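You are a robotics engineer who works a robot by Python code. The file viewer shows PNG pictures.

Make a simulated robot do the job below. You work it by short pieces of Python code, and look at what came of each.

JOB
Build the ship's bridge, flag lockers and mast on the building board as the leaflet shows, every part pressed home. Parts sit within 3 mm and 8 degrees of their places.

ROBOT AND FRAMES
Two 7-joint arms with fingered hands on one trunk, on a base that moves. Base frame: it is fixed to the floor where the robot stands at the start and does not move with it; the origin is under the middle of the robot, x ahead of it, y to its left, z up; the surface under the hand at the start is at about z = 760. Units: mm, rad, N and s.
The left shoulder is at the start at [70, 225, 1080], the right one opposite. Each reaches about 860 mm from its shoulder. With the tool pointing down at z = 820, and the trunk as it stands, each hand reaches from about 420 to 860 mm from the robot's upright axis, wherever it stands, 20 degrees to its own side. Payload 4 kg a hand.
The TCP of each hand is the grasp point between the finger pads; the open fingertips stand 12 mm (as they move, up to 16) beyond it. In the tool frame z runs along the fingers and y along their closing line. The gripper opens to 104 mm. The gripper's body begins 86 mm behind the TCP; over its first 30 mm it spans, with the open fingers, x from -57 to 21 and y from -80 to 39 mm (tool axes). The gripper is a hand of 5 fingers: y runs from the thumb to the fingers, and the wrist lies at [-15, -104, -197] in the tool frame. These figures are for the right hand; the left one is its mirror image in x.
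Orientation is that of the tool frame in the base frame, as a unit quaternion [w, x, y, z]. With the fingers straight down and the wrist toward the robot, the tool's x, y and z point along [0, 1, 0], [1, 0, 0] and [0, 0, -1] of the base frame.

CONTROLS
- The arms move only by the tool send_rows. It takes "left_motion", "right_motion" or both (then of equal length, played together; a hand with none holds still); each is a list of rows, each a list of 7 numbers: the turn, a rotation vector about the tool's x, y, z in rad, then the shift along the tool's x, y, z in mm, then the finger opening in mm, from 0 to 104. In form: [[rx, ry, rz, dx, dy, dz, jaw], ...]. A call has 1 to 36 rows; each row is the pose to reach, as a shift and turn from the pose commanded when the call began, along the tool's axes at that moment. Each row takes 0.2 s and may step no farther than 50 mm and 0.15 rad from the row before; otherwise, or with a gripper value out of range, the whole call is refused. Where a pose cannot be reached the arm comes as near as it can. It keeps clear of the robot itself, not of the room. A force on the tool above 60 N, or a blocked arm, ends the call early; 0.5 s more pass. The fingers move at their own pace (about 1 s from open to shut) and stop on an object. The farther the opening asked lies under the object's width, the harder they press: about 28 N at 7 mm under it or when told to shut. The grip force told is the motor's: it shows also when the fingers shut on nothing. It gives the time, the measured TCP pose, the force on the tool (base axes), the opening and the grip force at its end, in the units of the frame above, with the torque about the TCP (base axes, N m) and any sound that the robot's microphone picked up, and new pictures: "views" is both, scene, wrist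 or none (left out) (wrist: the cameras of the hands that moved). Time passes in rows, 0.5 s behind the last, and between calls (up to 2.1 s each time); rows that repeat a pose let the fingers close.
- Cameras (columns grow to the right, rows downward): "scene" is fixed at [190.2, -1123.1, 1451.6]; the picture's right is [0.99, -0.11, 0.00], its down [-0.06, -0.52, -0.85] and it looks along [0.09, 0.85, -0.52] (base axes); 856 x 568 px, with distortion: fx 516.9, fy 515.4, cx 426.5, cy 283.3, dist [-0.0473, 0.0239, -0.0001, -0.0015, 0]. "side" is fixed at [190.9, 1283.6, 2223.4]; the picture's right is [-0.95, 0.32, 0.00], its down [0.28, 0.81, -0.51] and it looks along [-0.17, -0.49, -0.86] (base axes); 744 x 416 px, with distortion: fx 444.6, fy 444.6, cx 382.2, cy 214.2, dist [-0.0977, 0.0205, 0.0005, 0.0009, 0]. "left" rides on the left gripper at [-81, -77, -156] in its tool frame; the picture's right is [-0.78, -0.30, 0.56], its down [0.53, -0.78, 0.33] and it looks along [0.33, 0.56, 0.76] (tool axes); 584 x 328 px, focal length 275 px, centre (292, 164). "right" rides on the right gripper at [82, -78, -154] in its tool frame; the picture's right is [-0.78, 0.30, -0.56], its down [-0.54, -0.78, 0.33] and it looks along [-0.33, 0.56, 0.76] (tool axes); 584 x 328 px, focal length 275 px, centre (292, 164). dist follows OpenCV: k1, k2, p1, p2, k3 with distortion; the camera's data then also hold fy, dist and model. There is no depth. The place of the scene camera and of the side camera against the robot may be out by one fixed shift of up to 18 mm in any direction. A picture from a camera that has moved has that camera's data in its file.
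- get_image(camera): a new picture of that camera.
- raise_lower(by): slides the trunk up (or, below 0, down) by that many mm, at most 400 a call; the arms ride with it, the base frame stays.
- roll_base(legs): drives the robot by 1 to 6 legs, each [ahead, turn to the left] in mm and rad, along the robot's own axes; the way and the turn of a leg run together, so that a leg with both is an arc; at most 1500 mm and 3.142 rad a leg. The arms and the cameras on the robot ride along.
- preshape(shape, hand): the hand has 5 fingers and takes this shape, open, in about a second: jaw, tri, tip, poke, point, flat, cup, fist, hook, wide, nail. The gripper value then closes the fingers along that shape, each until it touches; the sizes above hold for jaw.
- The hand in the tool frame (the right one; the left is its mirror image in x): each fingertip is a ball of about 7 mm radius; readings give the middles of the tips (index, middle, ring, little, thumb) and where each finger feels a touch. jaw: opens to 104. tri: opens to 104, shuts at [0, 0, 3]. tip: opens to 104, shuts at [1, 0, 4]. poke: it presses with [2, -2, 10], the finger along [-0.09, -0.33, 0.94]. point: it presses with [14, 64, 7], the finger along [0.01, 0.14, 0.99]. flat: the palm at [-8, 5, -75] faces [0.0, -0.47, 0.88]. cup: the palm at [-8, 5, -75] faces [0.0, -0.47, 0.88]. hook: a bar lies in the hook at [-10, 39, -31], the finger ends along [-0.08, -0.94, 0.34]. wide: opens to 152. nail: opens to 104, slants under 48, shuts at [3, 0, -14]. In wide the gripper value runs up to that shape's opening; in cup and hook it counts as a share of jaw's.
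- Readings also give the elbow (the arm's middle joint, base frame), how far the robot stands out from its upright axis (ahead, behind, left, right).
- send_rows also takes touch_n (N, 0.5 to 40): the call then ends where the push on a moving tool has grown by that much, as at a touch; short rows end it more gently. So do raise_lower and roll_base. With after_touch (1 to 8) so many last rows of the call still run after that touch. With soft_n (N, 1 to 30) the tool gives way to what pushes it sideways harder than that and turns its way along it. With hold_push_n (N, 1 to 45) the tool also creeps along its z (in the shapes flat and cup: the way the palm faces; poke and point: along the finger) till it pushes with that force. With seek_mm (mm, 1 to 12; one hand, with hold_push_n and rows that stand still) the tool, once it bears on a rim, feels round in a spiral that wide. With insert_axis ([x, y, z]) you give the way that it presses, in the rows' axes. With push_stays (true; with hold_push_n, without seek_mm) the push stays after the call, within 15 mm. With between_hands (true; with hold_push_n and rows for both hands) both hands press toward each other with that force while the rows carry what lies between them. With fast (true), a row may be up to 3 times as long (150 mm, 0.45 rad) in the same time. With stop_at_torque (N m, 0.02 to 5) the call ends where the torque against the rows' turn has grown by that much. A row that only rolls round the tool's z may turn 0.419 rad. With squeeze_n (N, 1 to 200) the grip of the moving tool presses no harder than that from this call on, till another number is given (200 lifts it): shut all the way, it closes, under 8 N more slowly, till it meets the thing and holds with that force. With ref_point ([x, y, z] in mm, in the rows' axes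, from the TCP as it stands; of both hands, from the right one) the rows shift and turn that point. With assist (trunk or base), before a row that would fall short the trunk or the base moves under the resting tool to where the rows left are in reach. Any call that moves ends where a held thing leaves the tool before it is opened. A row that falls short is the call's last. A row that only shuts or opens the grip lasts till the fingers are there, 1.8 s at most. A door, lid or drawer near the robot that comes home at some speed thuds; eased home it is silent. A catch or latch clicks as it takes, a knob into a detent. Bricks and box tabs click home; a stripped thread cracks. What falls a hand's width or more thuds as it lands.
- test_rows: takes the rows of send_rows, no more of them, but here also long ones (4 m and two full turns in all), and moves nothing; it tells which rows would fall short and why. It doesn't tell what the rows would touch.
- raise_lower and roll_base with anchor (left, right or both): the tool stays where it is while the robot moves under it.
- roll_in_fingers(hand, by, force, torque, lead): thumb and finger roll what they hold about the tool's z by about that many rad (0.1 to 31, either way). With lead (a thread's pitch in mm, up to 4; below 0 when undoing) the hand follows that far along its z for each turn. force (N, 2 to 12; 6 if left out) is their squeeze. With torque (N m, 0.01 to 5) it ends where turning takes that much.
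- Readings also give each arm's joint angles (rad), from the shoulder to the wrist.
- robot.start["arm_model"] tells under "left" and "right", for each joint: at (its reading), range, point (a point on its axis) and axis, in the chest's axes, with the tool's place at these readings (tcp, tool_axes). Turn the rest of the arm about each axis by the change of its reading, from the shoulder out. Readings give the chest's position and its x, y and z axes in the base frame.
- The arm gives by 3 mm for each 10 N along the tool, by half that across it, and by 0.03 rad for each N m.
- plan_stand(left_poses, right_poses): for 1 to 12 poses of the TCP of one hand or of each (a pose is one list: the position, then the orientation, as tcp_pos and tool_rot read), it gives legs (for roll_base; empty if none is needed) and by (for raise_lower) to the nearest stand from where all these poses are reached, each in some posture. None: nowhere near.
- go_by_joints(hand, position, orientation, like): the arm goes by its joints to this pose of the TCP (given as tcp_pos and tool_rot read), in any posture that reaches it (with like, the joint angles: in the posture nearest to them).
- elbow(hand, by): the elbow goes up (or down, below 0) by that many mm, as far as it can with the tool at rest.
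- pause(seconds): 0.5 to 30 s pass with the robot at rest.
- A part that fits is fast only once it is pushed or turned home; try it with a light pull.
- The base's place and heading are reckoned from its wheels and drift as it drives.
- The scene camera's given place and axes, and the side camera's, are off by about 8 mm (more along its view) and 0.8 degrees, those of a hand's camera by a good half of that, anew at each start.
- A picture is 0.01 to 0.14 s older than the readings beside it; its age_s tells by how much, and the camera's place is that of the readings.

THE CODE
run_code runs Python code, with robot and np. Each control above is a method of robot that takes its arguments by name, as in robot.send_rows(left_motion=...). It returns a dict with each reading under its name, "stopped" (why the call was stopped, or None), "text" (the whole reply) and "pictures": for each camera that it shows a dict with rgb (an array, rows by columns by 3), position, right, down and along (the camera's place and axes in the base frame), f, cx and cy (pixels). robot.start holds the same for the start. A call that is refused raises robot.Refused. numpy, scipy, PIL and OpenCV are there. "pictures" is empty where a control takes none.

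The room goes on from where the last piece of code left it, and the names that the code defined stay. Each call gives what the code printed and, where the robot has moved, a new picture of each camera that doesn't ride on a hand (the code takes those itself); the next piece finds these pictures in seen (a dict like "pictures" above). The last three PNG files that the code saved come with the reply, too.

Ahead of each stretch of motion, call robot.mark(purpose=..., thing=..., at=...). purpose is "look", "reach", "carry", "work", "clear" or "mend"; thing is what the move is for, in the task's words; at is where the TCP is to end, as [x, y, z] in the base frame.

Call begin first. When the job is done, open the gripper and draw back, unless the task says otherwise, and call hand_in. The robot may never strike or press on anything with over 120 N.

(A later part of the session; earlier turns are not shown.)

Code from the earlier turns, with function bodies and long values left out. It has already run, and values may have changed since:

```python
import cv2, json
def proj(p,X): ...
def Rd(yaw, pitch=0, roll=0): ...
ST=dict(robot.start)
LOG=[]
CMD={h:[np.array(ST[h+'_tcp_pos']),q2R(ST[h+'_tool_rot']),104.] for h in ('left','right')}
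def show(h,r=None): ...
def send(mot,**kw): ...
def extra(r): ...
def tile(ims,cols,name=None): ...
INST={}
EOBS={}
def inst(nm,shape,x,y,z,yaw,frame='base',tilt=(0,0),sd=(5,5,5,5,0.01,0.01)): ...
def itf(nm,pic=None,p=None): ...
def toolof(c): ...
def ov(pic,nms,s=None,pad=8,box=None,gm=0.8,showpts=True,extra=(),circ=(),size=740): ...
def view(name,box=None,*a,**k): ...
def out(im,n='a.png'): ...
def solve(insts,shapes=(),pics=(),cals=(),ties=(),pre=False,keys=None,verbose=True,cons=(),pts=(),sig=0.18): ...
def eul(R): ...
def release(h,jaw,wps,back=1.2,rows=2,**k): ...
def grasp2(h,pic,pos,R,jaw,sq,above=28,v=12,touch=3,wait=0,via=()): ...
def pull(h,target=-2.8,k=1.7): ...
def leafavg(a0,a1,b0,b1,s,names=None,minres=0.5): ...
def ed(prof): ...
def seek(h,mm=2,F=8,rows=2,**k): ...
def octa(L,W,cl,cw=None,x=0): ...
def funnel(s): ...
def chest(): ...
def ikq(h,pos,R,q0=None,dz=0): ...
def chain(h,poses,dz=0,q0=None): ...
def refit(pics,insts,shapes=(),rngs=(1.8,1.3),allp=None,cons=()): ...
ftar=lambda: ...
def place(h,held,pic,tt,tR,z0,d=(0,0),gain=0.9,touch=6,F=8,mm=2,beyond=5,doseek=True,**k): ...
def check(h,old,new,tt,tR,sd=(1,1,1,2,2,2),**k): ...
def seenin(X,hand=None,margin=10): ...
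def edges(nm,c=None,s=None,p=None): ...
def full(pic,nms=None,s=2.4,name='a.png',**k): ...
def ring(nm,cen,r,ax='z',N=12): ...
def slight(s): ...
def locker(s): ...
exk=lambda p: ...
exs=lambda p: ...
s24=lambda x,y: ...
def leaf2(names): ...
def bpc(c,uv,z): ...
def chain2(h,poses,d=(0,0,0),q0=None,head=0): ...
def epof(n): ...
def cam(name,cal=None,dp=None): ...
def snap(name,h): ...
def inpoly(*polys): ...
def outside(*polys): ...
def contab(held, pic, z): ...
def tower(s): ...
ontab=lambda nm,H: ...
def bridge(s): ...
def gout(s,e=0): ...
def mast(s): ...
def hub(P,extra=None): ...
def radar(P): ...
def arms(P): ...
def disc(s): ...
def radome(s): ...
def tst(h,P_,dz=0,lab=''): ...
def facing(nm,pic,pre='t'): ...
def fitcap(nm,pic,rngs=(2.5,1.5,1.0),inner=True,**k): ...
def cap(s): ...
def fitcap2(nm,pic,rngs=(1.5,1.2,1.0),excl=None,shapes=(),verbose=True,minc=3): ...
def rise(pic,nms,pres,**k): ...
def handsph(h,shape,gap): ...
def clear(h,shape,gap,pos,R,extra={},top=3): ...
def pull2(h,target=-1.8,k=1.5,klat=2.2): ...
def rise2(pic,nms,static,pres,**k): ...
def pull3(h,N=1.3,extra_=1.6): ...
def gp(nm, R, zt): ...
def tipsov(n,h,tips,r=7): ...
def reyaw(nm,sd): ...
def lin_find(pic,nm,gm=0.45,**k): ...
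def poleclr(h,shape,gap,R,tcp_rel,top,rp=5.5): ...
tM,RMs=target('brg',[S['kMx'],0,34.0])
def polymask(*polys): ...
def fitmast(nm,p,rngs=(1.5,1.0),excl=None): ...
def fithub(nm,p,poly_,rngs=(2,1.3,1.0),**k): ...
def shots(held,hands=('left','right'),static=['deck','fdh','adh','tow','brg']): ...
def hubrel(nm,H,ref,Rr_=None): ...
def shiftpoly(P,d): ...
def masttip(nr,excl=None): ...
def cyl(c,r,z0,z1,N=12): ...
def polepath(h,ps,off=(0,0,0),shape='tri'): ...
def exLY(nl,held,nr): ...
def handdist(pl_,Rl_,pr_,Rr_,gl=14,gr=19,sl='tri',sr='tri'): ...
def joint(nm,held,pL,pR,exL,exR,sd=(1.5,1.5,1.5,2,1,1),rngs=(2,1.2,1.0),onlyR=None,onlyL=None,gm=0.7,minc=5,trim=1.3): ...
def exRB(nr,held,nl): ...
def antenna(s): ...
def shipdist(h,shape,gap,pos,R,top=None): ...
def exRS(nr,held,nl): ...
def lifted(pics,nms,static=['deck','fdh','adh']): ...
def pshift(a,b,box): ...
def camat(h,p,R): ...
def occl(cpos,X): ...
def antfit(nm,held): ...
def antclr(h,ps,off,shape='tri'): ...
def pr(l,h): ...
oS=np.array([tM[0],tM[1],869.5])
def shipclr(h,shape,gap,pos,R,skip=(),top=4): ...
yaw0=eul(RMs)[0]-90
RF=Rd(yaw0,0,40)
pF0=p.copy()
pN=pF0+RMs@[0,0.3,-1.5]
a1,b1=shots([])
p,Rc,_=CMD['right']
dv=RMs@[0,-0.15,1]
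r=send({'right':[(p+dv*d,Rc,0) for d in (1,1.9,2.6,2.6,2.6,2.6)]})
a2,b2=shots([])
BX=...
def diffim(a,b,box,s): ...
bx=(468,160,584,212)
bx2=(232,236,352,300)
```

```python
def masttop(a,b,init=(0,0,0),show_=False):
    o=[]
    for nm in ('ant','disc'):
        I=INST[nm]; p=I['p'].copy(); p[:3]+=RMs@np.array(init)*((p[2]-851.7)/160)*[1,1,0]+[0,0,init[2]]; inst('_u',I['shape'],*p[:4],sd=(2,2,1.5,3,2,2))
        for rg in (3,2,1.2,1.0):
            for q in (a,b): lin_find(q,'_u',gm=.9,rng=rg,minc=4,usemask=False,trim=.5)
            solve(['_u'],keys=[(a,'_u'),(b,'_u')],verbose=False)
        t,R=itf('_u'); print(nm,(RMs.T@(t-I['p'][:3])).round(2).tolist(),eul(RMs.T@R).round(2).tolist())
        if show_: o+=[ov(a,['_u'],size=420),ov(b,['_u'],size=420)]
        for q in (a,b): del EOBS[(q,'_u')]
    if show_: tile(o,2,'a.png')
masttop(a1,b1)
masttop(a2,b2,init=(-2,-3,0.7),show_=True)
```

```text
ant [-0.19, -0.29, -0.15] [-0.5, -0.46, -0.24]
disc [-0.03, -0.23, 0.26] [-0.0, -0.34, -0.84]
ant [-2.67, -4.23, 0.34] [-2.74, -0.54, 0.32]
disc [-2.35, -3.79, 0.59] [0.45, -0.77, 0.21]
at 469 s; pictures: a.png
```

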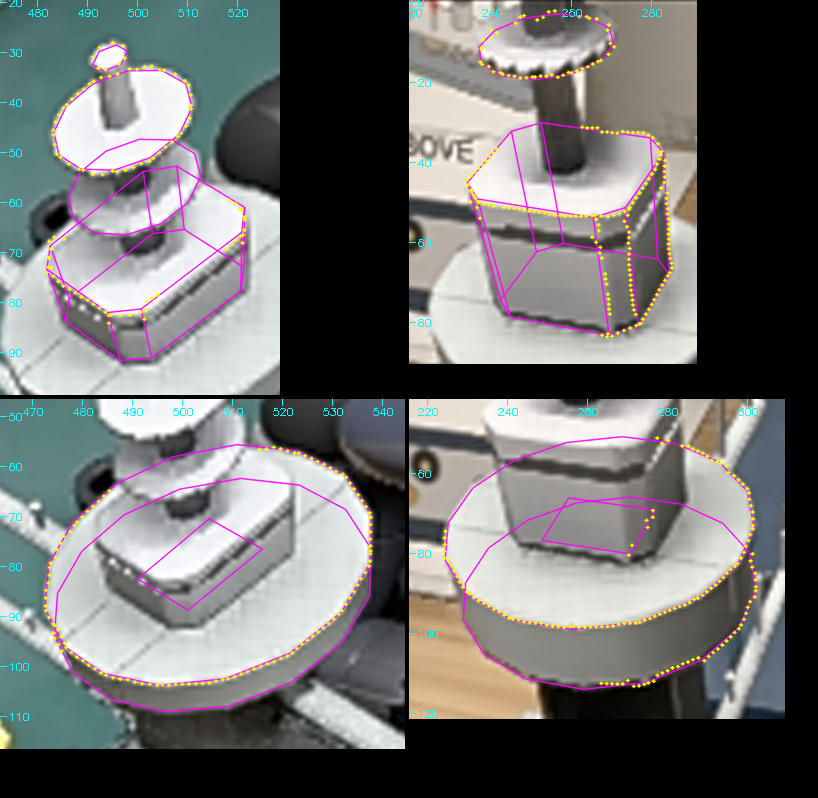

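```python
p,Rc,_=CMD['right']; lat=RMs@[0.7,1.6,0]
robot.mark(purpose='mend',thing='bridge',at=[float(x) for x in p+[0,0,2.5]])
r=send({'right':[(p+lat*min(1,d/1.0)+[0,0,d],Rc,0) for d in (0.4,1.0,1.8,2.5,2.5,2.5)]}); show('right'); extra(r); print('mean F (ship)',(RMs.T@np.array(r['right_mean force'])).round(2),r.get('right_touch'))
a3,b3=shots([],static=['deck','fdh','adh'])
masttop(a3,b3,init=(-1,-1,2.5),show_=True)
out(diffim(a1,a3,bx,11),'c.png'); tile([view(b1,bx2,9,gm=.6),view(b3,bx2,9,gm=.6)],1,'b.png')
```

```text
right t 470.7 pos [616.4 -47.  901.8] ypr [-10.8   0.1  40. ] F [-0.4, -0.5, -2.2] M [0.01, 0.03, -0.01] gap 16.8 grip 10.1 stopped None
   q [0.213, 0.559, -0.705, 2.093, 0.239, -0.983, 1.37] chest [141.1, -0.4, 1256.3]
  >> right joints allow a turn about the tool's z of: [1.222, -5.76]
mean F (ship) [-0.1  0.3 -1.4] [[0.4, 10.4, 4.0], None, None, None, [-0.6, -9.8, 3.4]]
L103 true-cmd [ 0.5 -0.7 -3.4] map 42 {'deck': 153, 'fdh': 102, 'adh': 0}
R124 true-cmd [-3.4 -2.4 -1.4] map 108 {'deck': 103, 'fdh': 107, 'adh': 0}
ant [-0.44, 0.41, 3.29] [0.46, -0.57, -0.59]
disc [-0.29, 0.52, 3.68] [0.74, -0.4, -1.23]
at 471 s; pictures: scene, side, a.png, c.png, b.png
```

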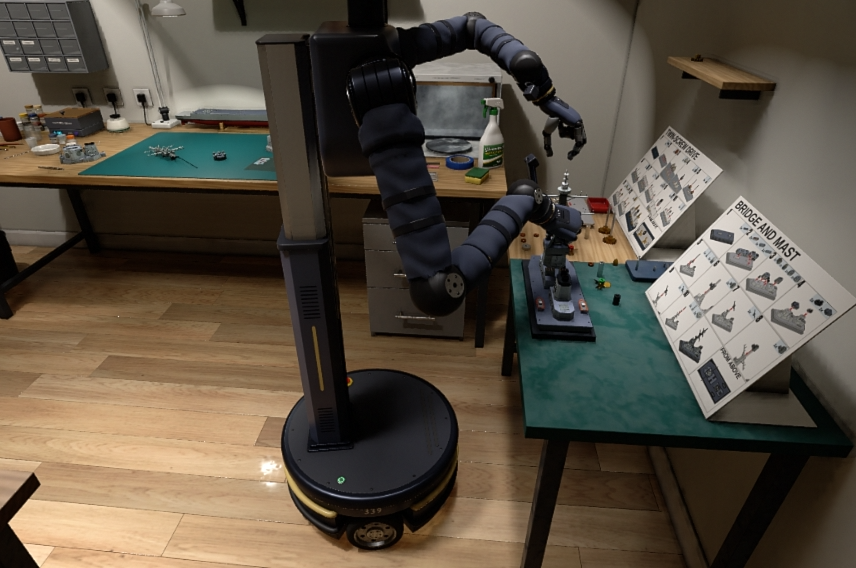

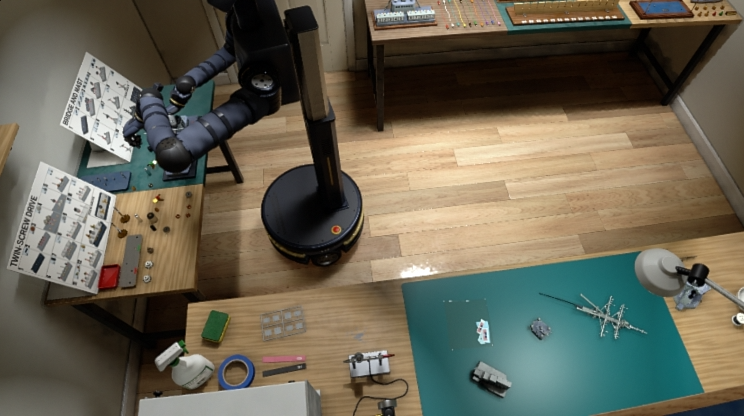

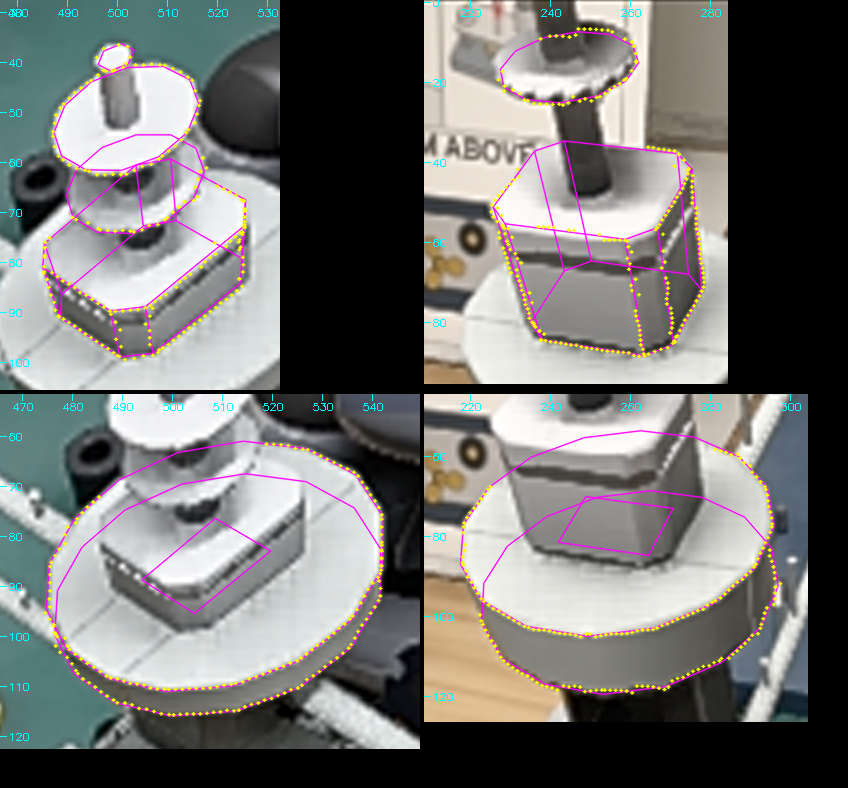

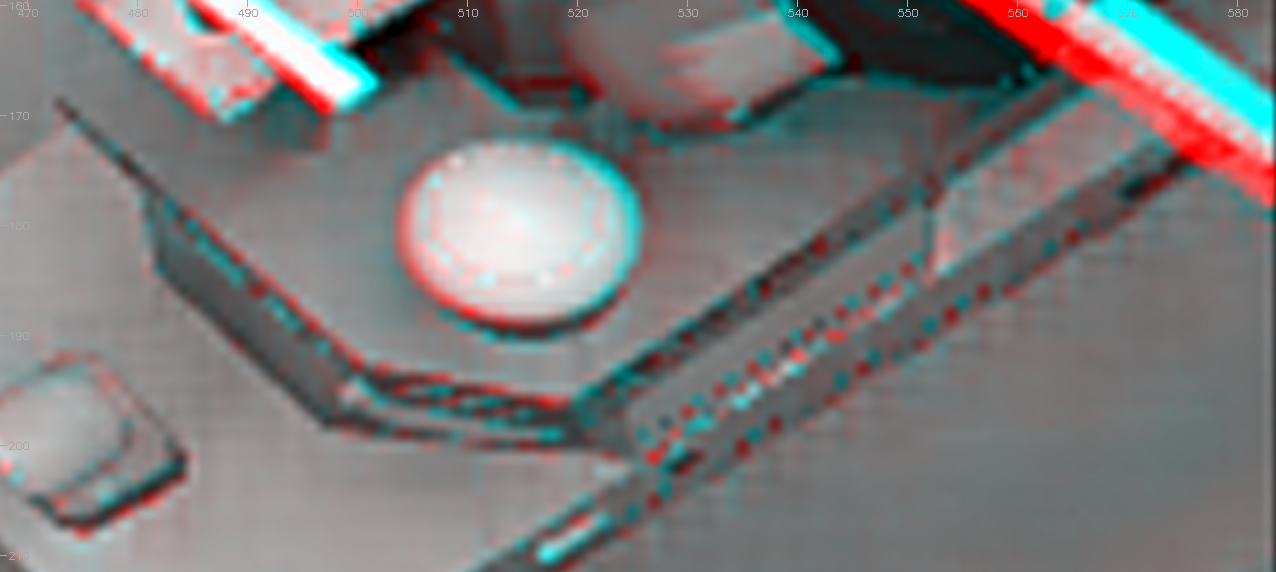

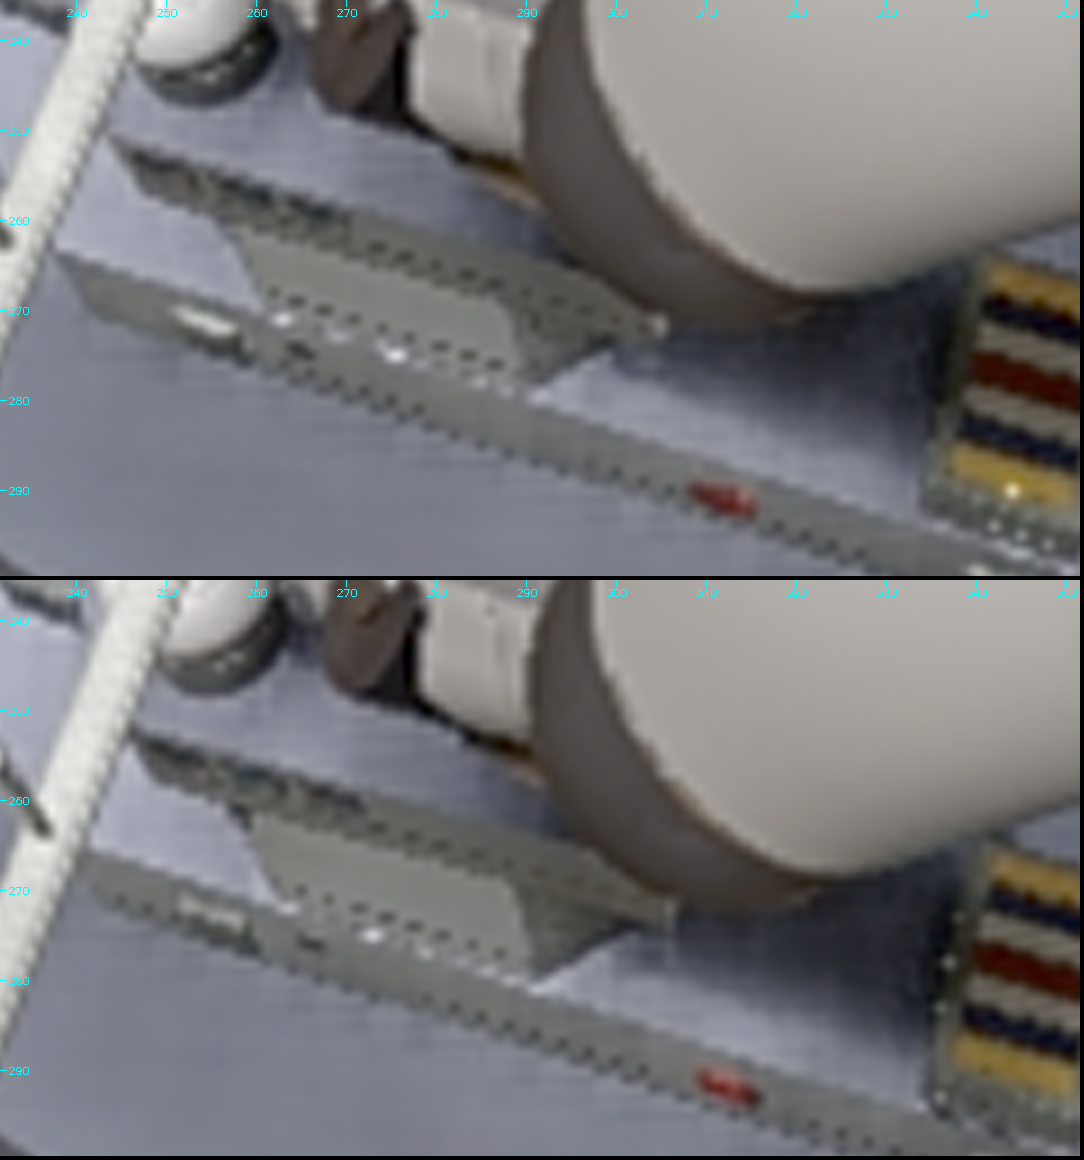

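```python
p,Rc,_=CMD['right']; print((RMs.T@(p-pF0)).round(2)); lat=RMs@[-0.5,0.2,0]
r=send({'right':[(p+lat*d/9.5-[0,0,d],Rc,0) for d in (1.2,2.6,4,5.4,6.8,8.2,9.5,9.5,9.5)]}); show('right'); extra(r); print('mean F (ship)',(RMs.T@np.array(r['right_mean force'])).round(2),r.get('right_touch'))
a4,b4=shots([],static=['deck','fdh','adh'])
masttop(a4,b4)
```

```text
[0.7 1.5 3.6]
right t 472.6 pos [617.6 -47.1 897.9] ypr [-10.9   0.5  40.3] F [-0.9, 0.3, 8.0] M [0.04, -0.02, 0.04] gap 16.9 grip 9.6 stopped None
   q [0.202, 0.557, -0.705, 2.079, 0.23, -0.955, 1.367] chest [138.1, 0.2, 1256.1]
  >> right joints allow a turn about the tool's z of: [1.92, -5.76]
mean F (ship) [ 0.1 -0.1  7.3] [[0.0, 9.9, 4.3], None, None, None, [0.4, -10.3, 2.2]]
L104 true-cmd [-0.4 -0.7 -3.4] map 42 {'deck': 154, 'fdh': 100, 'adh': 0}
R125 true-cmd [-3.  -2.3  3.3] map 103 {'deck': 105, 'fdh': 104, 'adh': 0}
ant [0.09, -0.33, -0.12] [1.13, -0.6, -0.32]
disc [-0.05, -0.32, 0.15] [0.77, -0.33, -0.63]
at 473 s; pictures: scene, side
```

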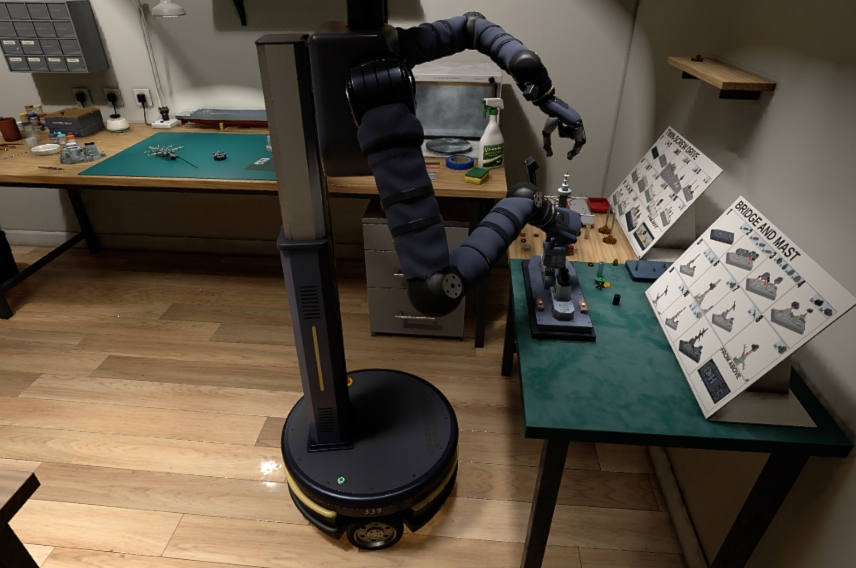

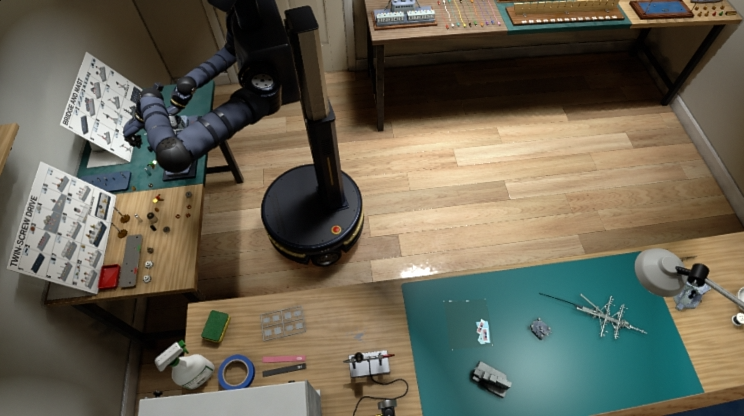

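```python
for x in (0,1,2,3):
  for g_ in (23,24.5):
    print(x,g_,[ (z,shipclr('right','tip',g_,oS+RMs@[x,0,z]-RF[:,2]*3.5,RF,skip=('bridge','tower'),top=2)) for z in (20,12,7.5)])
tp_,tR_=toolof(cam(b4)); print('TCP in ship',((tp_-oS)@RMs).round(2),'cmd',((CMD['right'][0]-oS)@RMs).round(2),'pF0',((pF0-oS)@RMs).round(2))
E=edges('tow',cam(b4))
for k,e in E.items():
    if k[0] in 't': print(k,((np.array(e[:2])-oS)@RMs).round(1).tolist())
```

```text
0 23 [(20, [('foot', 4.1), ('strut', 4.2)]), (12, [('strut', 3.2), ('foot', 4.1)]), (7.5, [('strut', 2.8), ('foot', 4.1)])]
0 24.5 [(20, [('strut', 5.3), ('foot', 5.6)]), (12, [('strut', 4.2), ('foot', 5.6)]), (7.5, [('strut', 4.0), ('foot', 5.6)])]
1 23 [(20, [('foot', 4.1), ('strut', 4.8)]), (12, [('strut', 4.0), ('foot', 4.1)]), (7.5, [('strut', 3.4), ('foot', 4.1)])]
1 24.5 [(20, [('foot', 5.6), ('strut', 6.0)]), (12, [('radome', 4.7), ('strut', 5.0)]), (7.5, [('strut', 4.6), ('radome', 4.7)])]
2 23 [(20, [('foot', 4.1), ('radome', 5.3)]), (12, [('radome', 3.3), ('foot', 4.1)]), (7.5, [('radome', 3.2), ('strut', 4.1)])]
2 24.5 [(20, [('foot', 5.6), ('radome', 5.7)]), (12, [('radome', 3.8), ('foot', 5.6)]), (7.5, [('radome', 3.7), ('strut', 5.2)])]
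3 23 [(20, [('foot', 4.1), ('radome', 4.4)]), (12, [('radome', 2.3), ('foot', 4.1)]), (7.5, [('radome', 2.3), ('foot', 4.1)])]
3 24.5 [(20, [('radome', 4.8), ('foot', 5.6)]), (12, [('radome', 2.8), ('foot', 5.6)]), (7.5, [('radome', 2.8), ('foot', 5.6)])]
TCP in ship [-0.1  0.7 28.3] cmd [ 2.7 -1.9 25. ] pF0 [ 2.5 -3.6 30.9]
t0 [[-22.1, 10.1, -17.9], [-7.0, 25.0, -17.9]]
t1 [[-7.0, 25.0, -17.9], [18.8, 24.9, -17.9]]
t2 [[18.8, 24.9, -17.9], [33.9, 9.9, -17.9]]
t3 [[33.9, 9.9, -17.9], [33.8, -10.4, -17.9]]
t4 [[33.8, -10.4, -17.9], [18.7, -25.3, -17.9]]
t5 [[18.7, -25.3, -17.9], [-7.1, -25.2, -17.9]]
t6 [[-7.1, -25.2, -17.9], [-22.2, -10.3, -17.9]]
t7 [[-22.2, -10.3, -17.9], [-22.1, 10.1, -17.9]]
at 473 s; pictures: none, as the robot has not moved
```

```python
p,Rc,_=CMD['right']; C=lambda x,y,z: oS+RMs@np.array([x,y,z],float)
robot.mark(purpose='mend',thing='bridge',at=[float(x) for x in C(-2,0,11.5)])
r=send({'right':[(C(2.6,-2.2,26.5),Rc,31.5)]*2}); show('right'); extra(r); print(r['right_fingertips'],r.get('right_touch'))
if ST['right_finger_gap']>28 and not r['stopped']:
    r=send({'right':[(C(x,y,z),Rc,31.5) for x,y,z in ((1.8,-2.8,24),(1.0,-3.1,20),(0.9,-3.1,16.5),(0.9,-3.1,14),(0.9,-3.0,12.3),(0.9,-2.8,10.8),(0.9,-2.5,9.5),(0.9,-2.3,8.5),(0.9,-2.3,8.5),(0.9,-2.3,8.5))]},touch_n=9); show('right'); extra(r)
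    print('mean F (ship)',(RMs.T@np.array(r.get('right_mean force',[0,0,0]))).round(2),r['right_fingertips'],r.get('right_touch'))
a5,b5=shots([],static=['deck','fdh','adh'])
tp_,tR_=toolof(cam(b5)); print('TCP in ship',((tp_-oS)@RMs).round(2))
for x in r.get('right_touch') or []:
    if x: print('touch',((np.array(x)@tR_.T+tp_-oS)@RMs).round(1))
tile([view(b5,(225,150,345,280),6,gm=.7),view(a5,(455,90,584,220),6,gm=.7)],2,'a.png')
```

```text
right t 473.5 pos [617.5 -47.7 895.9] ypr [-11.    0.1  40. ] F [0.1, -0.3, 0.8] M [0.02, 0.01, 0.0] gap 27.2 grip 0.1 stopped None
   q [0.201, 0.557, -0.707, 2.073, 0.23, -0.956, 1.365] chest [140.9, -0.0, 1255.0]
  >> right joints allow a turn about the tool's z of: [1.92, -5.76]
[[0.4, 20.7, 3.6], [-8.6, -2.2, -57.9], [-24.9, -4.9, -63.1], [-37.4, -6.8, -69.7], [-0.4, -21.8, 2.8]] None
L105 true-cmd [ 0.5 -0.8 -3.2] map 42 {'deck': 151, 'fdh': 101, 'adh': 0}
R126 true-cmd [-3.  -2.2 -1.6] map 100 {'deck': 106, 'fdh': 93, 'adh': 0}
TCP in ship [-0.2  0.4 24.9]
at 473 s; pictures: scene, side, a.png
```

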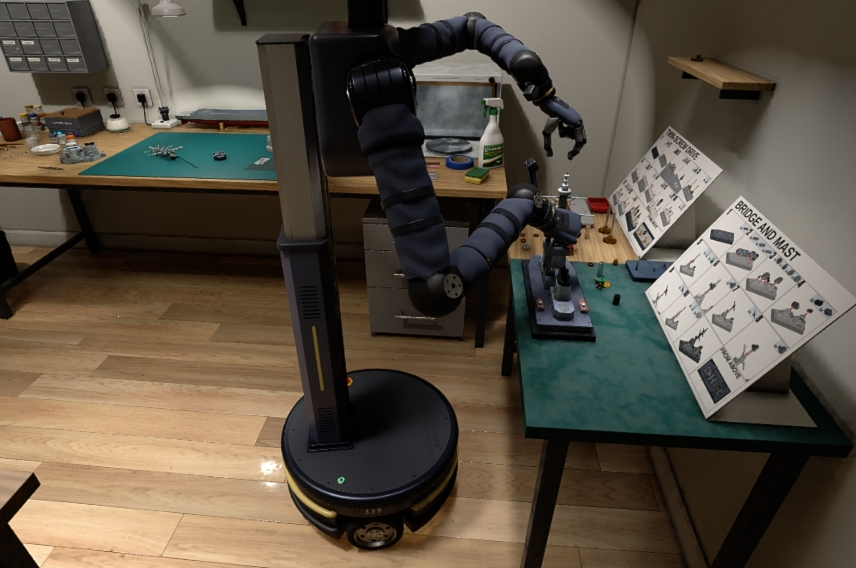

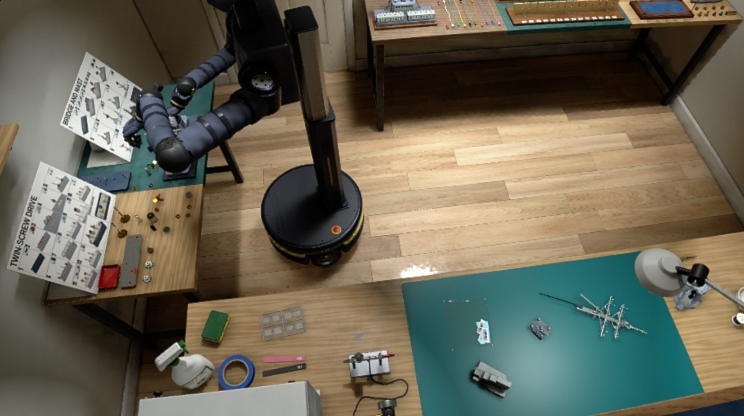

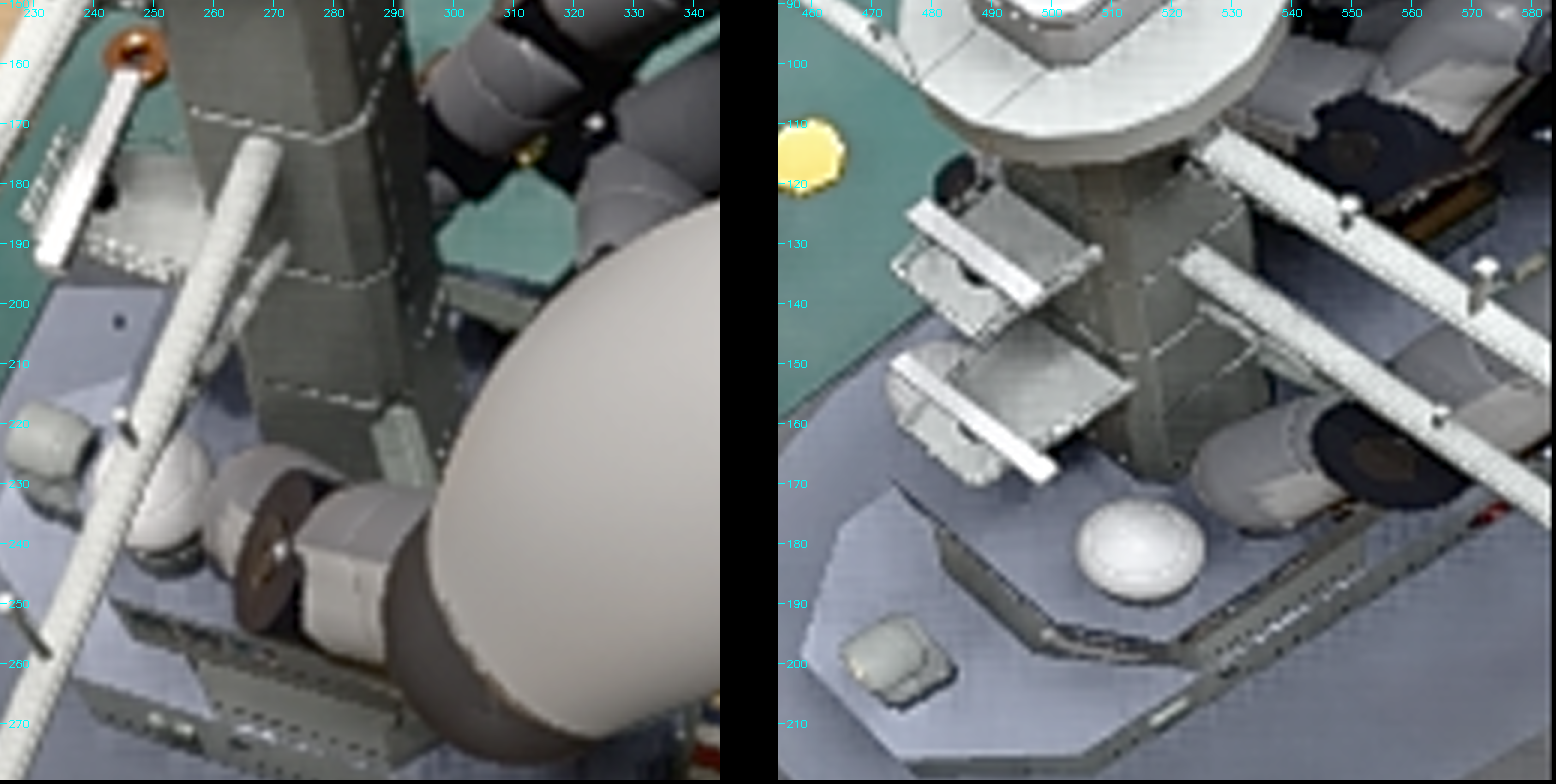

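```python
p,Rc,_=CMD['right']
r=send({'right':[(C(x,y,z),Rc,35) for x,y,z in ((2.0,-2.7,25),(1.4,-3.1,22.5),(1.3,-3.1,19.5),(1.3,-3.1,16.8),(1.3,-3.1,14.6),(1.3,-3.0,12.8),(1.3,-2.8,11.3),(1.3,-2.5,10),(1.3,-2.3,9),(1.3,-2.3,9),(1.3,-2.3,9))]},touch_n=9); show('right'); extra(r)
print('mean F (ship)',(RMs.T@np.array(r.get('right_mean force',[0,0,0]))).round(2),r['right_fingertips'],r.get('right_touch'))
a5,b5=shots([],static=['deck','fdh','adh'])
tp_,tR_=toolof(cam(b5)); print('TCP in ship',((tp_-oS)@RMs).round(2))
for x in r.get('right_touch') or []:
    if x: print('touch',((np.array(x)@tR_.T+tp_-oS)@RMs).round(1))
tile([view(b5,(225,150,345,280),6,gm=.7),view(a5,(455,90,584,220),6,gm=.7)],2,'a.png')
```

```text
right t 476.1 pos [618.1 -48.4 883.5] ypr [-10.7   0.4  40.3] F [0.6, -0.7, 7.7] M [0.02, 0.01, -0.01] gap 35.2 grip 0.1 stopped None
   q [0.182, 0.555, -0.707, 2.042, 0.216, -0.906, 1.36] chest [137.9, -0.4, 1255.5]
  >> right joints allow a turn about the tool's z of: [1.396, -5.76]
  >> heard: snap
mean F (ship) [-0.4 -0.3  7.5] [[0.3, 25.1, 4.2], [-9.4, -2.3, -47.4], [-25.2, -6.7, -54.9], [-36.1, -7.6, -62.4], [0.8, -25.0, 2.3]] [[-4.8, 27.0, 10.8], None, None, None, [-4.4, -27.0, 10.5]]
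L106 true-cmd [-0.1 -0.6 -2.9] map 43 {'deck': 153, 'fdh': 99, 'adh': 0}
R127 true-cmd [-3.2 -2.   3.8] map 88 {'deck': 116, 'fdh': 88, 'adh': 0}
TCP in ship [-1.2  0.4 12.8]
touch [  2.2 -26.6   1.7]
touch [ 2.1 27.4  1.8]
at 476 s; pictures: scene, side, a.png
```

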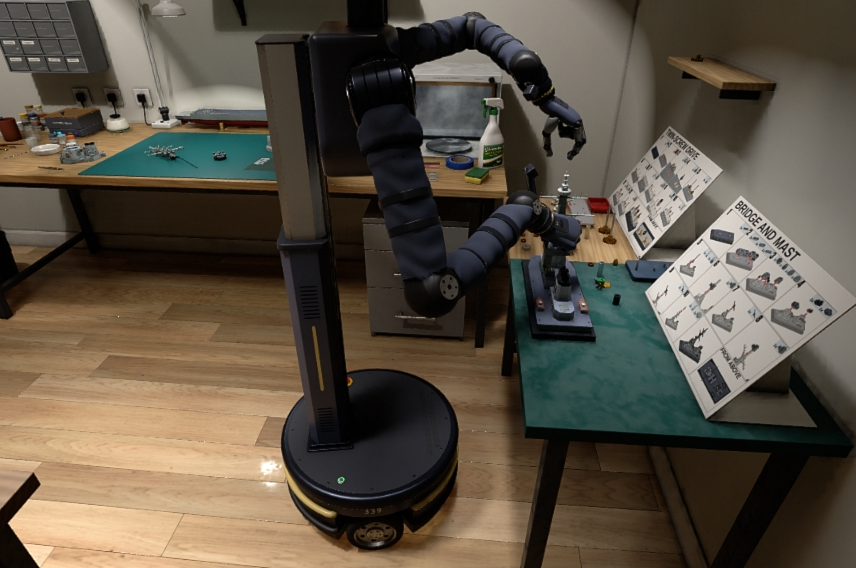

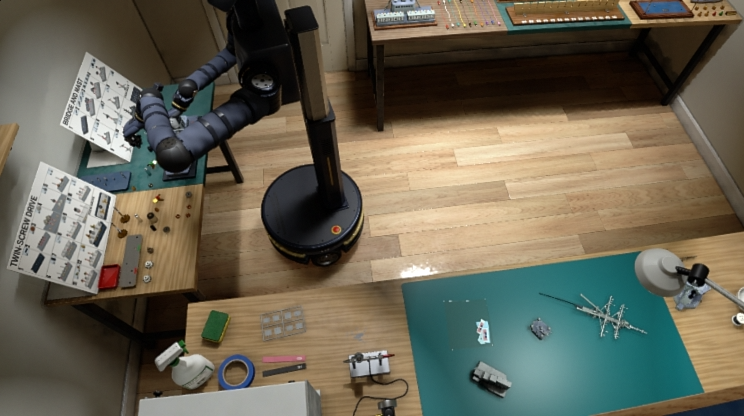

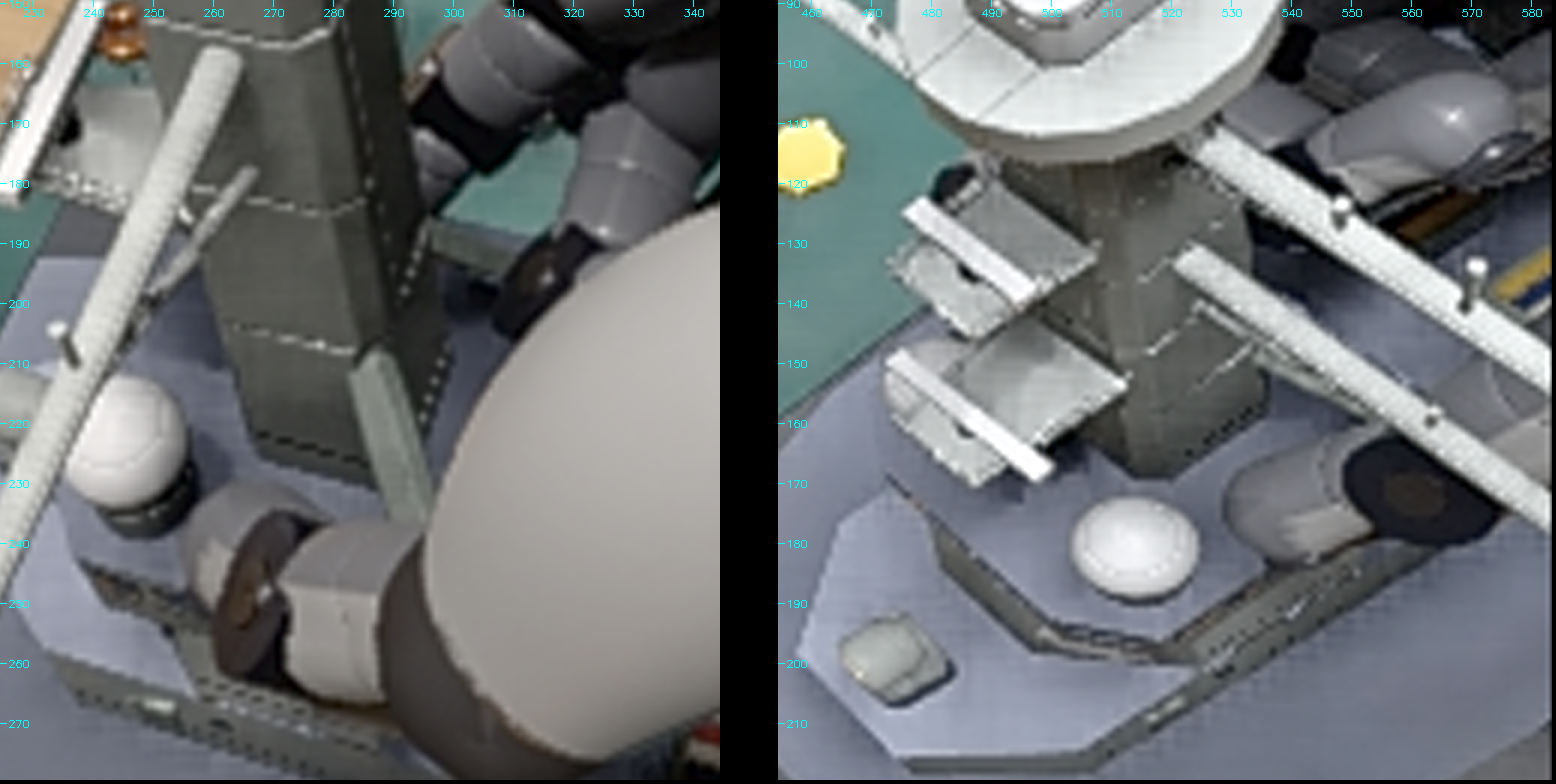

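```python
for l in LOG:
    if l.get('right_shape')=='tip' and l['right_finger_gap']>45: print(l['time'],l['right_finger_gap'],l['right_fingertips'])
for roll in (30,34,37,40):
  R_=Rd(yaw0,0,roll)
  for xz in ((6,-27),(6,-30),(10,-28)):
    g_=oS+RMs@[xz[0],0,xz[1]]-R_[:,2]*3.5
    print(roll,xz,'shut',shipclr('right','tip',33,g_,R_,skip=('tower',),top=4),'open',shipclr('right','tip',41,g_,R_,top=3))
E=edges('tow',cam(b4))
for k,e in E.items():
    if k in('f1','f5'): print(k,((np.array(e[:2])-oS)@RMs).round(1).tolist())
E=edges('brg',cam(b4))
for k,e in E.items(): print(k,((np.array(e[:2])-oS)@RMs).round(1).tolist())
```

```text
48.2 96.2 [[0.8, 57.1, 2.9], [-9.1, -4.0, -42.3], [-25.0, -6.9, -56.2], [-37.4, -7.9, -62.2], [0.0, -58.8, 1.9]]
77.2 70.3 [[0.3, 41.1, 3.4], [-10.0, -3.5, -47.3], [-24.7, -7.1, -54.5], [-35.8, -8.4, -61.8], [0.3, -43.0, 3.2]]
135.2 96.8 [[-0.2, 57.5, 3.3], [-9.1, -3.3, -43.3], [-25.0, -6.9, -55.3], [-36.0, -8.1, -61.6], [0.8, -58.9, 1.8]]
265.5 93.2 [[0.5, 58.3, 3.1], [-8.5, -2.7, -42.9], [-25.4, -7.0, -56.2], [-35.9, -8.1, -62.0], [0.0, -58.8, 1.4]]
295.9 96.1 [[-0.1, 54.3, 2.8], [-9.2, -3.5, -47.9], [-25.8, -7.5, -55.5], [-35.9, -8.2, -61.6], [0.0, -56.4, 2.2]]
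298.5 96.1 [[-0.1, 54.3, 2.8], [-9.2, -3.5, -47.9], [-25.8, -7.5, -55.5], [-35.9, -8.2, -61.6], [0.0, -56.4, 2.2]]
300.5 96.1 [[-0.1, 54.3, 2.8], [-9.2, -3.5, -47.9], [-25.8, -7.5, -55.5], [-35.9, -8.2, -61.6], [0.0, -56.4, 2.2]]
302.7 96.1 [[-0.1, 54.3, 2.8], [-9.2, -3.5, -47.9], [-25.8, -7.5, -55.5], [-35.9, -8.2, -61.6], [0.0, -56.4, 2.2]]
304.8 96.1 [[-0.1, 54.3, 2.8], [-9.2, -3.5, -47.9], [-25.8, -7.5, -55.5], [-35.9, -8.2, -61.6], [0.0, -56.4, 2.2]]
309.8 96.1 [[-0.1, 54.3, 2.8], [-9.2, -3.5, -47.9], [-25.8, -7.5, -55.5], [-35.9, -8.2, -61.6], [0.0, -56.4, 2.2]]
455.6 92.2 [[0.9, 56.7, 2.3], [-8.0, -3.5, -45.1], [-25.0, -6.2, -56.2], [-35.2, -7.6, -61.8], [0.5, -57.8, 1.6]]
30 (6, -27) shut [('strut', -9.2), ('bridge', -6.6), ('foot', 3.0), ('antS', 9.0)] open [('strut', -9.2), ('bridge', -6.6), ('foot', 3.0)]
30 (6, -30) shut [('bridge', -9.3), ('strut', -8.7), ('foot', 3.0), ('antS', 6.8)] open [('bridge', -9.3), ('strut', -8.7), ('foot', 3.0)]
30 (10, -28) shut [('strut', -9.6), ('bridge', -7.6), ('foot', -1.0), ('antS', 7.7)] open [('strut', -9.6), ('bridge', -7.6), ('foot', -1.0)]
34 (6, -27) shut [('bridge', -7.6), ('strut', -7.4), ('foot', 5.1), ('lockers', 11.5)] open [('bridge', -7.6), ('strut', -7.4), ('foot', 5.1)]
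34 (6, -30) shut [('bridge', -7.8), ('strut', -5.8), ('foot', 5.1), ('lockers', 8.5)] open [('bridge', -7.8), ('strut', -5.8), ('tower', 4.8)]
34 (10, -28) shut [('strut', -9.5), ('bridge', -9.3), ('foot', 1.1), ('antS', 10.3)] open [('strut', -9.5), ('bridge', -9.3), ('foot', 1.1)]
37 (6, -27) shut [('bridge', -6.4), ('strut', -5.5), ('foot', 6.5), ('lockers', 8.5)] open [('bridge', -6.4), ('strut', -5.5), ('tower', 5.9)]
37 (6, -30) shut [('bridge', -6.4), ('strut', -3.7), ('lockers', 5.5), ('foot', 6.8)] open [('bridge', -6.4), ('strut', -3.7), ('tower', 4.8)]
37 (10, -28) shut [('bridge', -9.3), ('strut', -7.7), ('foot', 2.5), ('lockers', 7.5)] open [('bridge', -9.3), ('strut', -7.7), ('tower', 1.9)]
40 (6, -27) shut [('bridge', -5.0), ('strut', -3.5), ('lockers', 5.6), ('foot', 7.9)] open [('bridge', -5.0), ('strut', -3.5), ('lockers', 5.6)]
40 (6, -30) shut [('bridge', -5.0), ('strut', -1.6), ('lockers', 2.6), ('foot', 8.5)] open [('bridge', -5.0), ('strut', -1.6), ('lockers', 2.6)]
40 (10, -28) shut [('bridge', -9.0), ('strut', -5.6), ('foot', 4.1), ('lockers', 4.6)] open [('bridge', -9.0), ('strut', -5.6), ('tower', 1.6)]
f1 [[-7.9, 27.3, -52.0], [19.8, 27.3, -52.0]]
f5 [[19.7, -27.6, -52.0], [-8.0, -27.6, -52.0]]
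t0 [[-22.1, 27.9, 0.1], [25.9, 28.1, 0.1]]
t1 [[25.9, 28.1, 0.1], [33.9, 16.9, 0.1]]
t2 [[33.9, 16.9, 0.1], [33.9, -16.9, 0.1]]
t3 [[33.9, -16.9, 0.1], [25.9, -28.1, 0.1]]
t4 [[25.9, -28.1, 0.1], [-22.1, -27.9, 0.1]]
t5 [[-22.1, -27.9, 0.1], [-22.1, 27.9, 0.1]]
f0 [[-22.0, 27.8, -17.8], [25.8, 28.0, -17.8]]
f1 [[25.8, 28.0, -17.8], [33.8, 16.9, -17.8]]
f2 [[33.8, 16.9, -17.8], [33.8, -16.9, -17.8]]
f3 [[33.8, -16.9, -17.8], [25.8, -28.0, -17.8]]
f4 [[25.8, -28.0, -17.8], [-22.0, -27.8, -17.8]]
f5 [[-22.0, -27.8, -17.8], [-22.0, 27.8, -17.8]]
M0 [[-4.9, 4.6, 7.0], [4.9, 2.3, 7.0]]
M1 [[4.9, 2.3, 7.0], [4.9, -2.3, 7.0]]
M2 [[4.9, -2.3, 7.0], [-4.9, -4.6, 7.0]]
M3 [[-4.9, -4.6, 7.0], [-4.9, 4.6, 7.0]]
cp0 [[22.0, 18.9, 4.3], [20.8, 20.1, 4.3]]
cp1 [[20.8, 20.1, 4.3], [19.0, 20.1, 4.3]]
cp2 [[19.0, 20.1, 4.3], [17.8, 18.9, 4.3]]
cp3 [[17.8, 18.9, 4.3], [17.8, 17.1, 4.3]]
cp4 [[17.8, 17.1, 4.3], [19.0, 15.9, 4.3]]
cp5 [[19.0, 15.9, 4.3], [20.8, 15.9, 4.3]]
cp6 [[20.8, 15.9, 4.3], [22.0, 17.1, 4.3]]
cp7 [[22.0, 17.1, 4.3], [22.0, 18.9, 4.3]]
cs0 [[22.0, -17.1, 4.3], [20.8, -15.9, 4.3]]
cs1 [[20.8, -15.9, 4.3], [19.0, -15.9, 4.3]]
cs2 [[19.0, -15.9, 4.3], [17.8, -17.1, 4.3]]
cs3 [[17.8, -17.1, 4.3], [17.8, -18.9, 4.3]]
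cs4 [[17.8, -18.9, 4.3], [19.0, -20.1, 4.3]]
cs5 [[19.0, -20.1, 4.3], [20.8, -20.1, 4.3]]
cs6 [[20.8, -20.1, 4.3], [22.0, -18.9, 4.3]]
cs7 [[22.0, -18.9, 4.3], [22.0, -17.1, 4.3]]
at 476 s; pictures: none, as the robot has not moved
```

```python
for roll in (37,40,43):
  R_=Rd(yaw0,0,roll)
  for xz in ((-1,-28),(-3,-27),(-3,-29),(-4,-28)):
    g_=oS+RMs@[xz[0],0,xz[1]]-R_[:,2]*3.5
    print(roll,xz,'shut',shipclr('right','tip',33,g_,R_,skip=('tower',),top=3),'open',shipclr('right','tip',41,g_,R_,top=3))
R_=RF
for z in (12,8,0,-8,-16,-22,-28): print(z,shipclr('right','tip',41,oS+RMs@[-3,0,z]-R_[:,2]*3.5,R_,top=4))
# curled fingers as the left camera sees them
tp_,tR_=toolof(cam(b5)); Sp=handsph('right','tip',25); P=Sp[:,:3]@tR_.T+tp_; c=cam(a5); uv=proj(c,P); dep=(P-c['position'])@c['along']
im=np.array(view(a5,(470,40,584,200),7,gm=.6)).copy()
for (u,v),d,s in zip(uv,dep,Sp):
    if s[0]<-5 and s[2]>-60 and s[3]<11: cv2.circle(im,(int((u-470+.5)*7),int((v-40+.5)*7)),int(s[3]*c['f']/d*7),(255,0,255),1)
c2=cam(b5); uv=proj(c2,P); dep=(P-c2['position'])@c2['along']; im2=np.array(view(b5,(270,130,370,260),7,gm=.6)).copy()
for (u,v),d,s in zip(uv,dep,Sp):
    if s[0]<-5 and s[2]>-60 and s[3]<11: cv2.circle(im2,(int((u-270+.5)*7),int((v-130+.5)*7)),int(s[3]*c['f']/d*7),(255,0,255),1)
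tile([im,im2],2,'a.png')
```

```text
37 (-1, -28) shut [('bridge', 0.6), ('strut', 1.4), ('lockers', 7.5)] open [('bridge', 0.6), ('strut', 1.4), ('lockers', 7.5)]
37 (-3, -27) shut [('bridge', 0.4), ('strut', 3.2), ('lockers', 8.5)] open [('bridge', 2.6), ('strut', 3.2), ('tower', 8.5)]
37 (-3, -29) shut [('bridge', 1.5), ('strut', 3.6), ('lockers', 6.5)] open [('bridge', 2.6), ('strut', 3.6), ('lockers', 6.5)]
37 (-4, -28) shut [('bridge', 0.9), ('strut', 4.3), ('lockers', 7.5)] open [('bridge', 3.6), ('strut', 4.3), ('lockers', 7.5)]
40 (-1, -28) shut [('bridge', 1.0), ('strut', 3.2), ('lockers', 4.6)] open [('bridge', 2.0), ('strut', 3.2), ('lockers', 4.6)]
40 (-3, -27) shut [('bridge', 0.5), ('strut', 4.8), ('lockers', 5.6)] open [('bridge', 4.0), ('strut', 4.8), ('lockers', 5.6)]
40 (-3, -29) shut [('bridge', 1.6), ('lockers', 3.6), ('strut', 5.4)] open [('lockers', 3.6), ('bridge', 4.0), ('strut', 5.4)]
40 (-4, -28) shut [('bridge', 1.0), ('lockers', 4.6), ('strut', 6.0)] open [('lockers', 4.6), ('bridge', 5.0), ('strut', 6.0)]
43 (-1, -28) shut [('bridge', 1.1), ('lockers', 1.6), ('strut', 5.0)] open [('lockers', 1.6), ('bridge', 3.2), ('strut', 5.0)]
43 (-3, -27) shut [('bridge', 0.6), ('lockers', 2.6), ('funnel', 5.8)] open [('lockers', 2.6), ('bridge', 5.2), ('funnel', 5.8)]
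43 (-3, -29) shut [('lockers', 0.6), ('bridge', 1.8), ('funnel', 4.7)] open [('lockers', 0.6), ('funnel', 4.7), ('bridge', 5.2)]
43 (-4, -28) shut [('bridge', 1.1), ('lockers', 1.6), ('funnel', 4.4)] open [('lockers', 1.6), ('funnel', 4.4), ('bridge', 6.2)]
12 [('bridge', 9.5), ('strut', 14.4), ('foot', 16.9), ('radome', 17.1)]
8 [('bridge', 7.0), ('strut', 13.7), ('foot', 16.7), ('radome', 17.1)]
0 [('bridge', 4.5), ('strut', 11.6), ('tower', 16.5), ('foot', 16.7)]
-8 [('bridge', 4.5), ('strut', 8.6), ('tower', 11.4), ('foot', 16.7)]
-16 [('bridge', 4.5), ('strut', 5.6), ('tower', 8.7), ('lockers', 16.6)]
-22 [('bridge', 4.2), ('strut', 4.3), ('tower', 8.5), ('lockers', 10.6)]
-28 [('bridge', 4.0), ('lockers', 4.6), ('strut', 5.1), ('tower', 8.4)]
at 476 s; pictures: a.png
```

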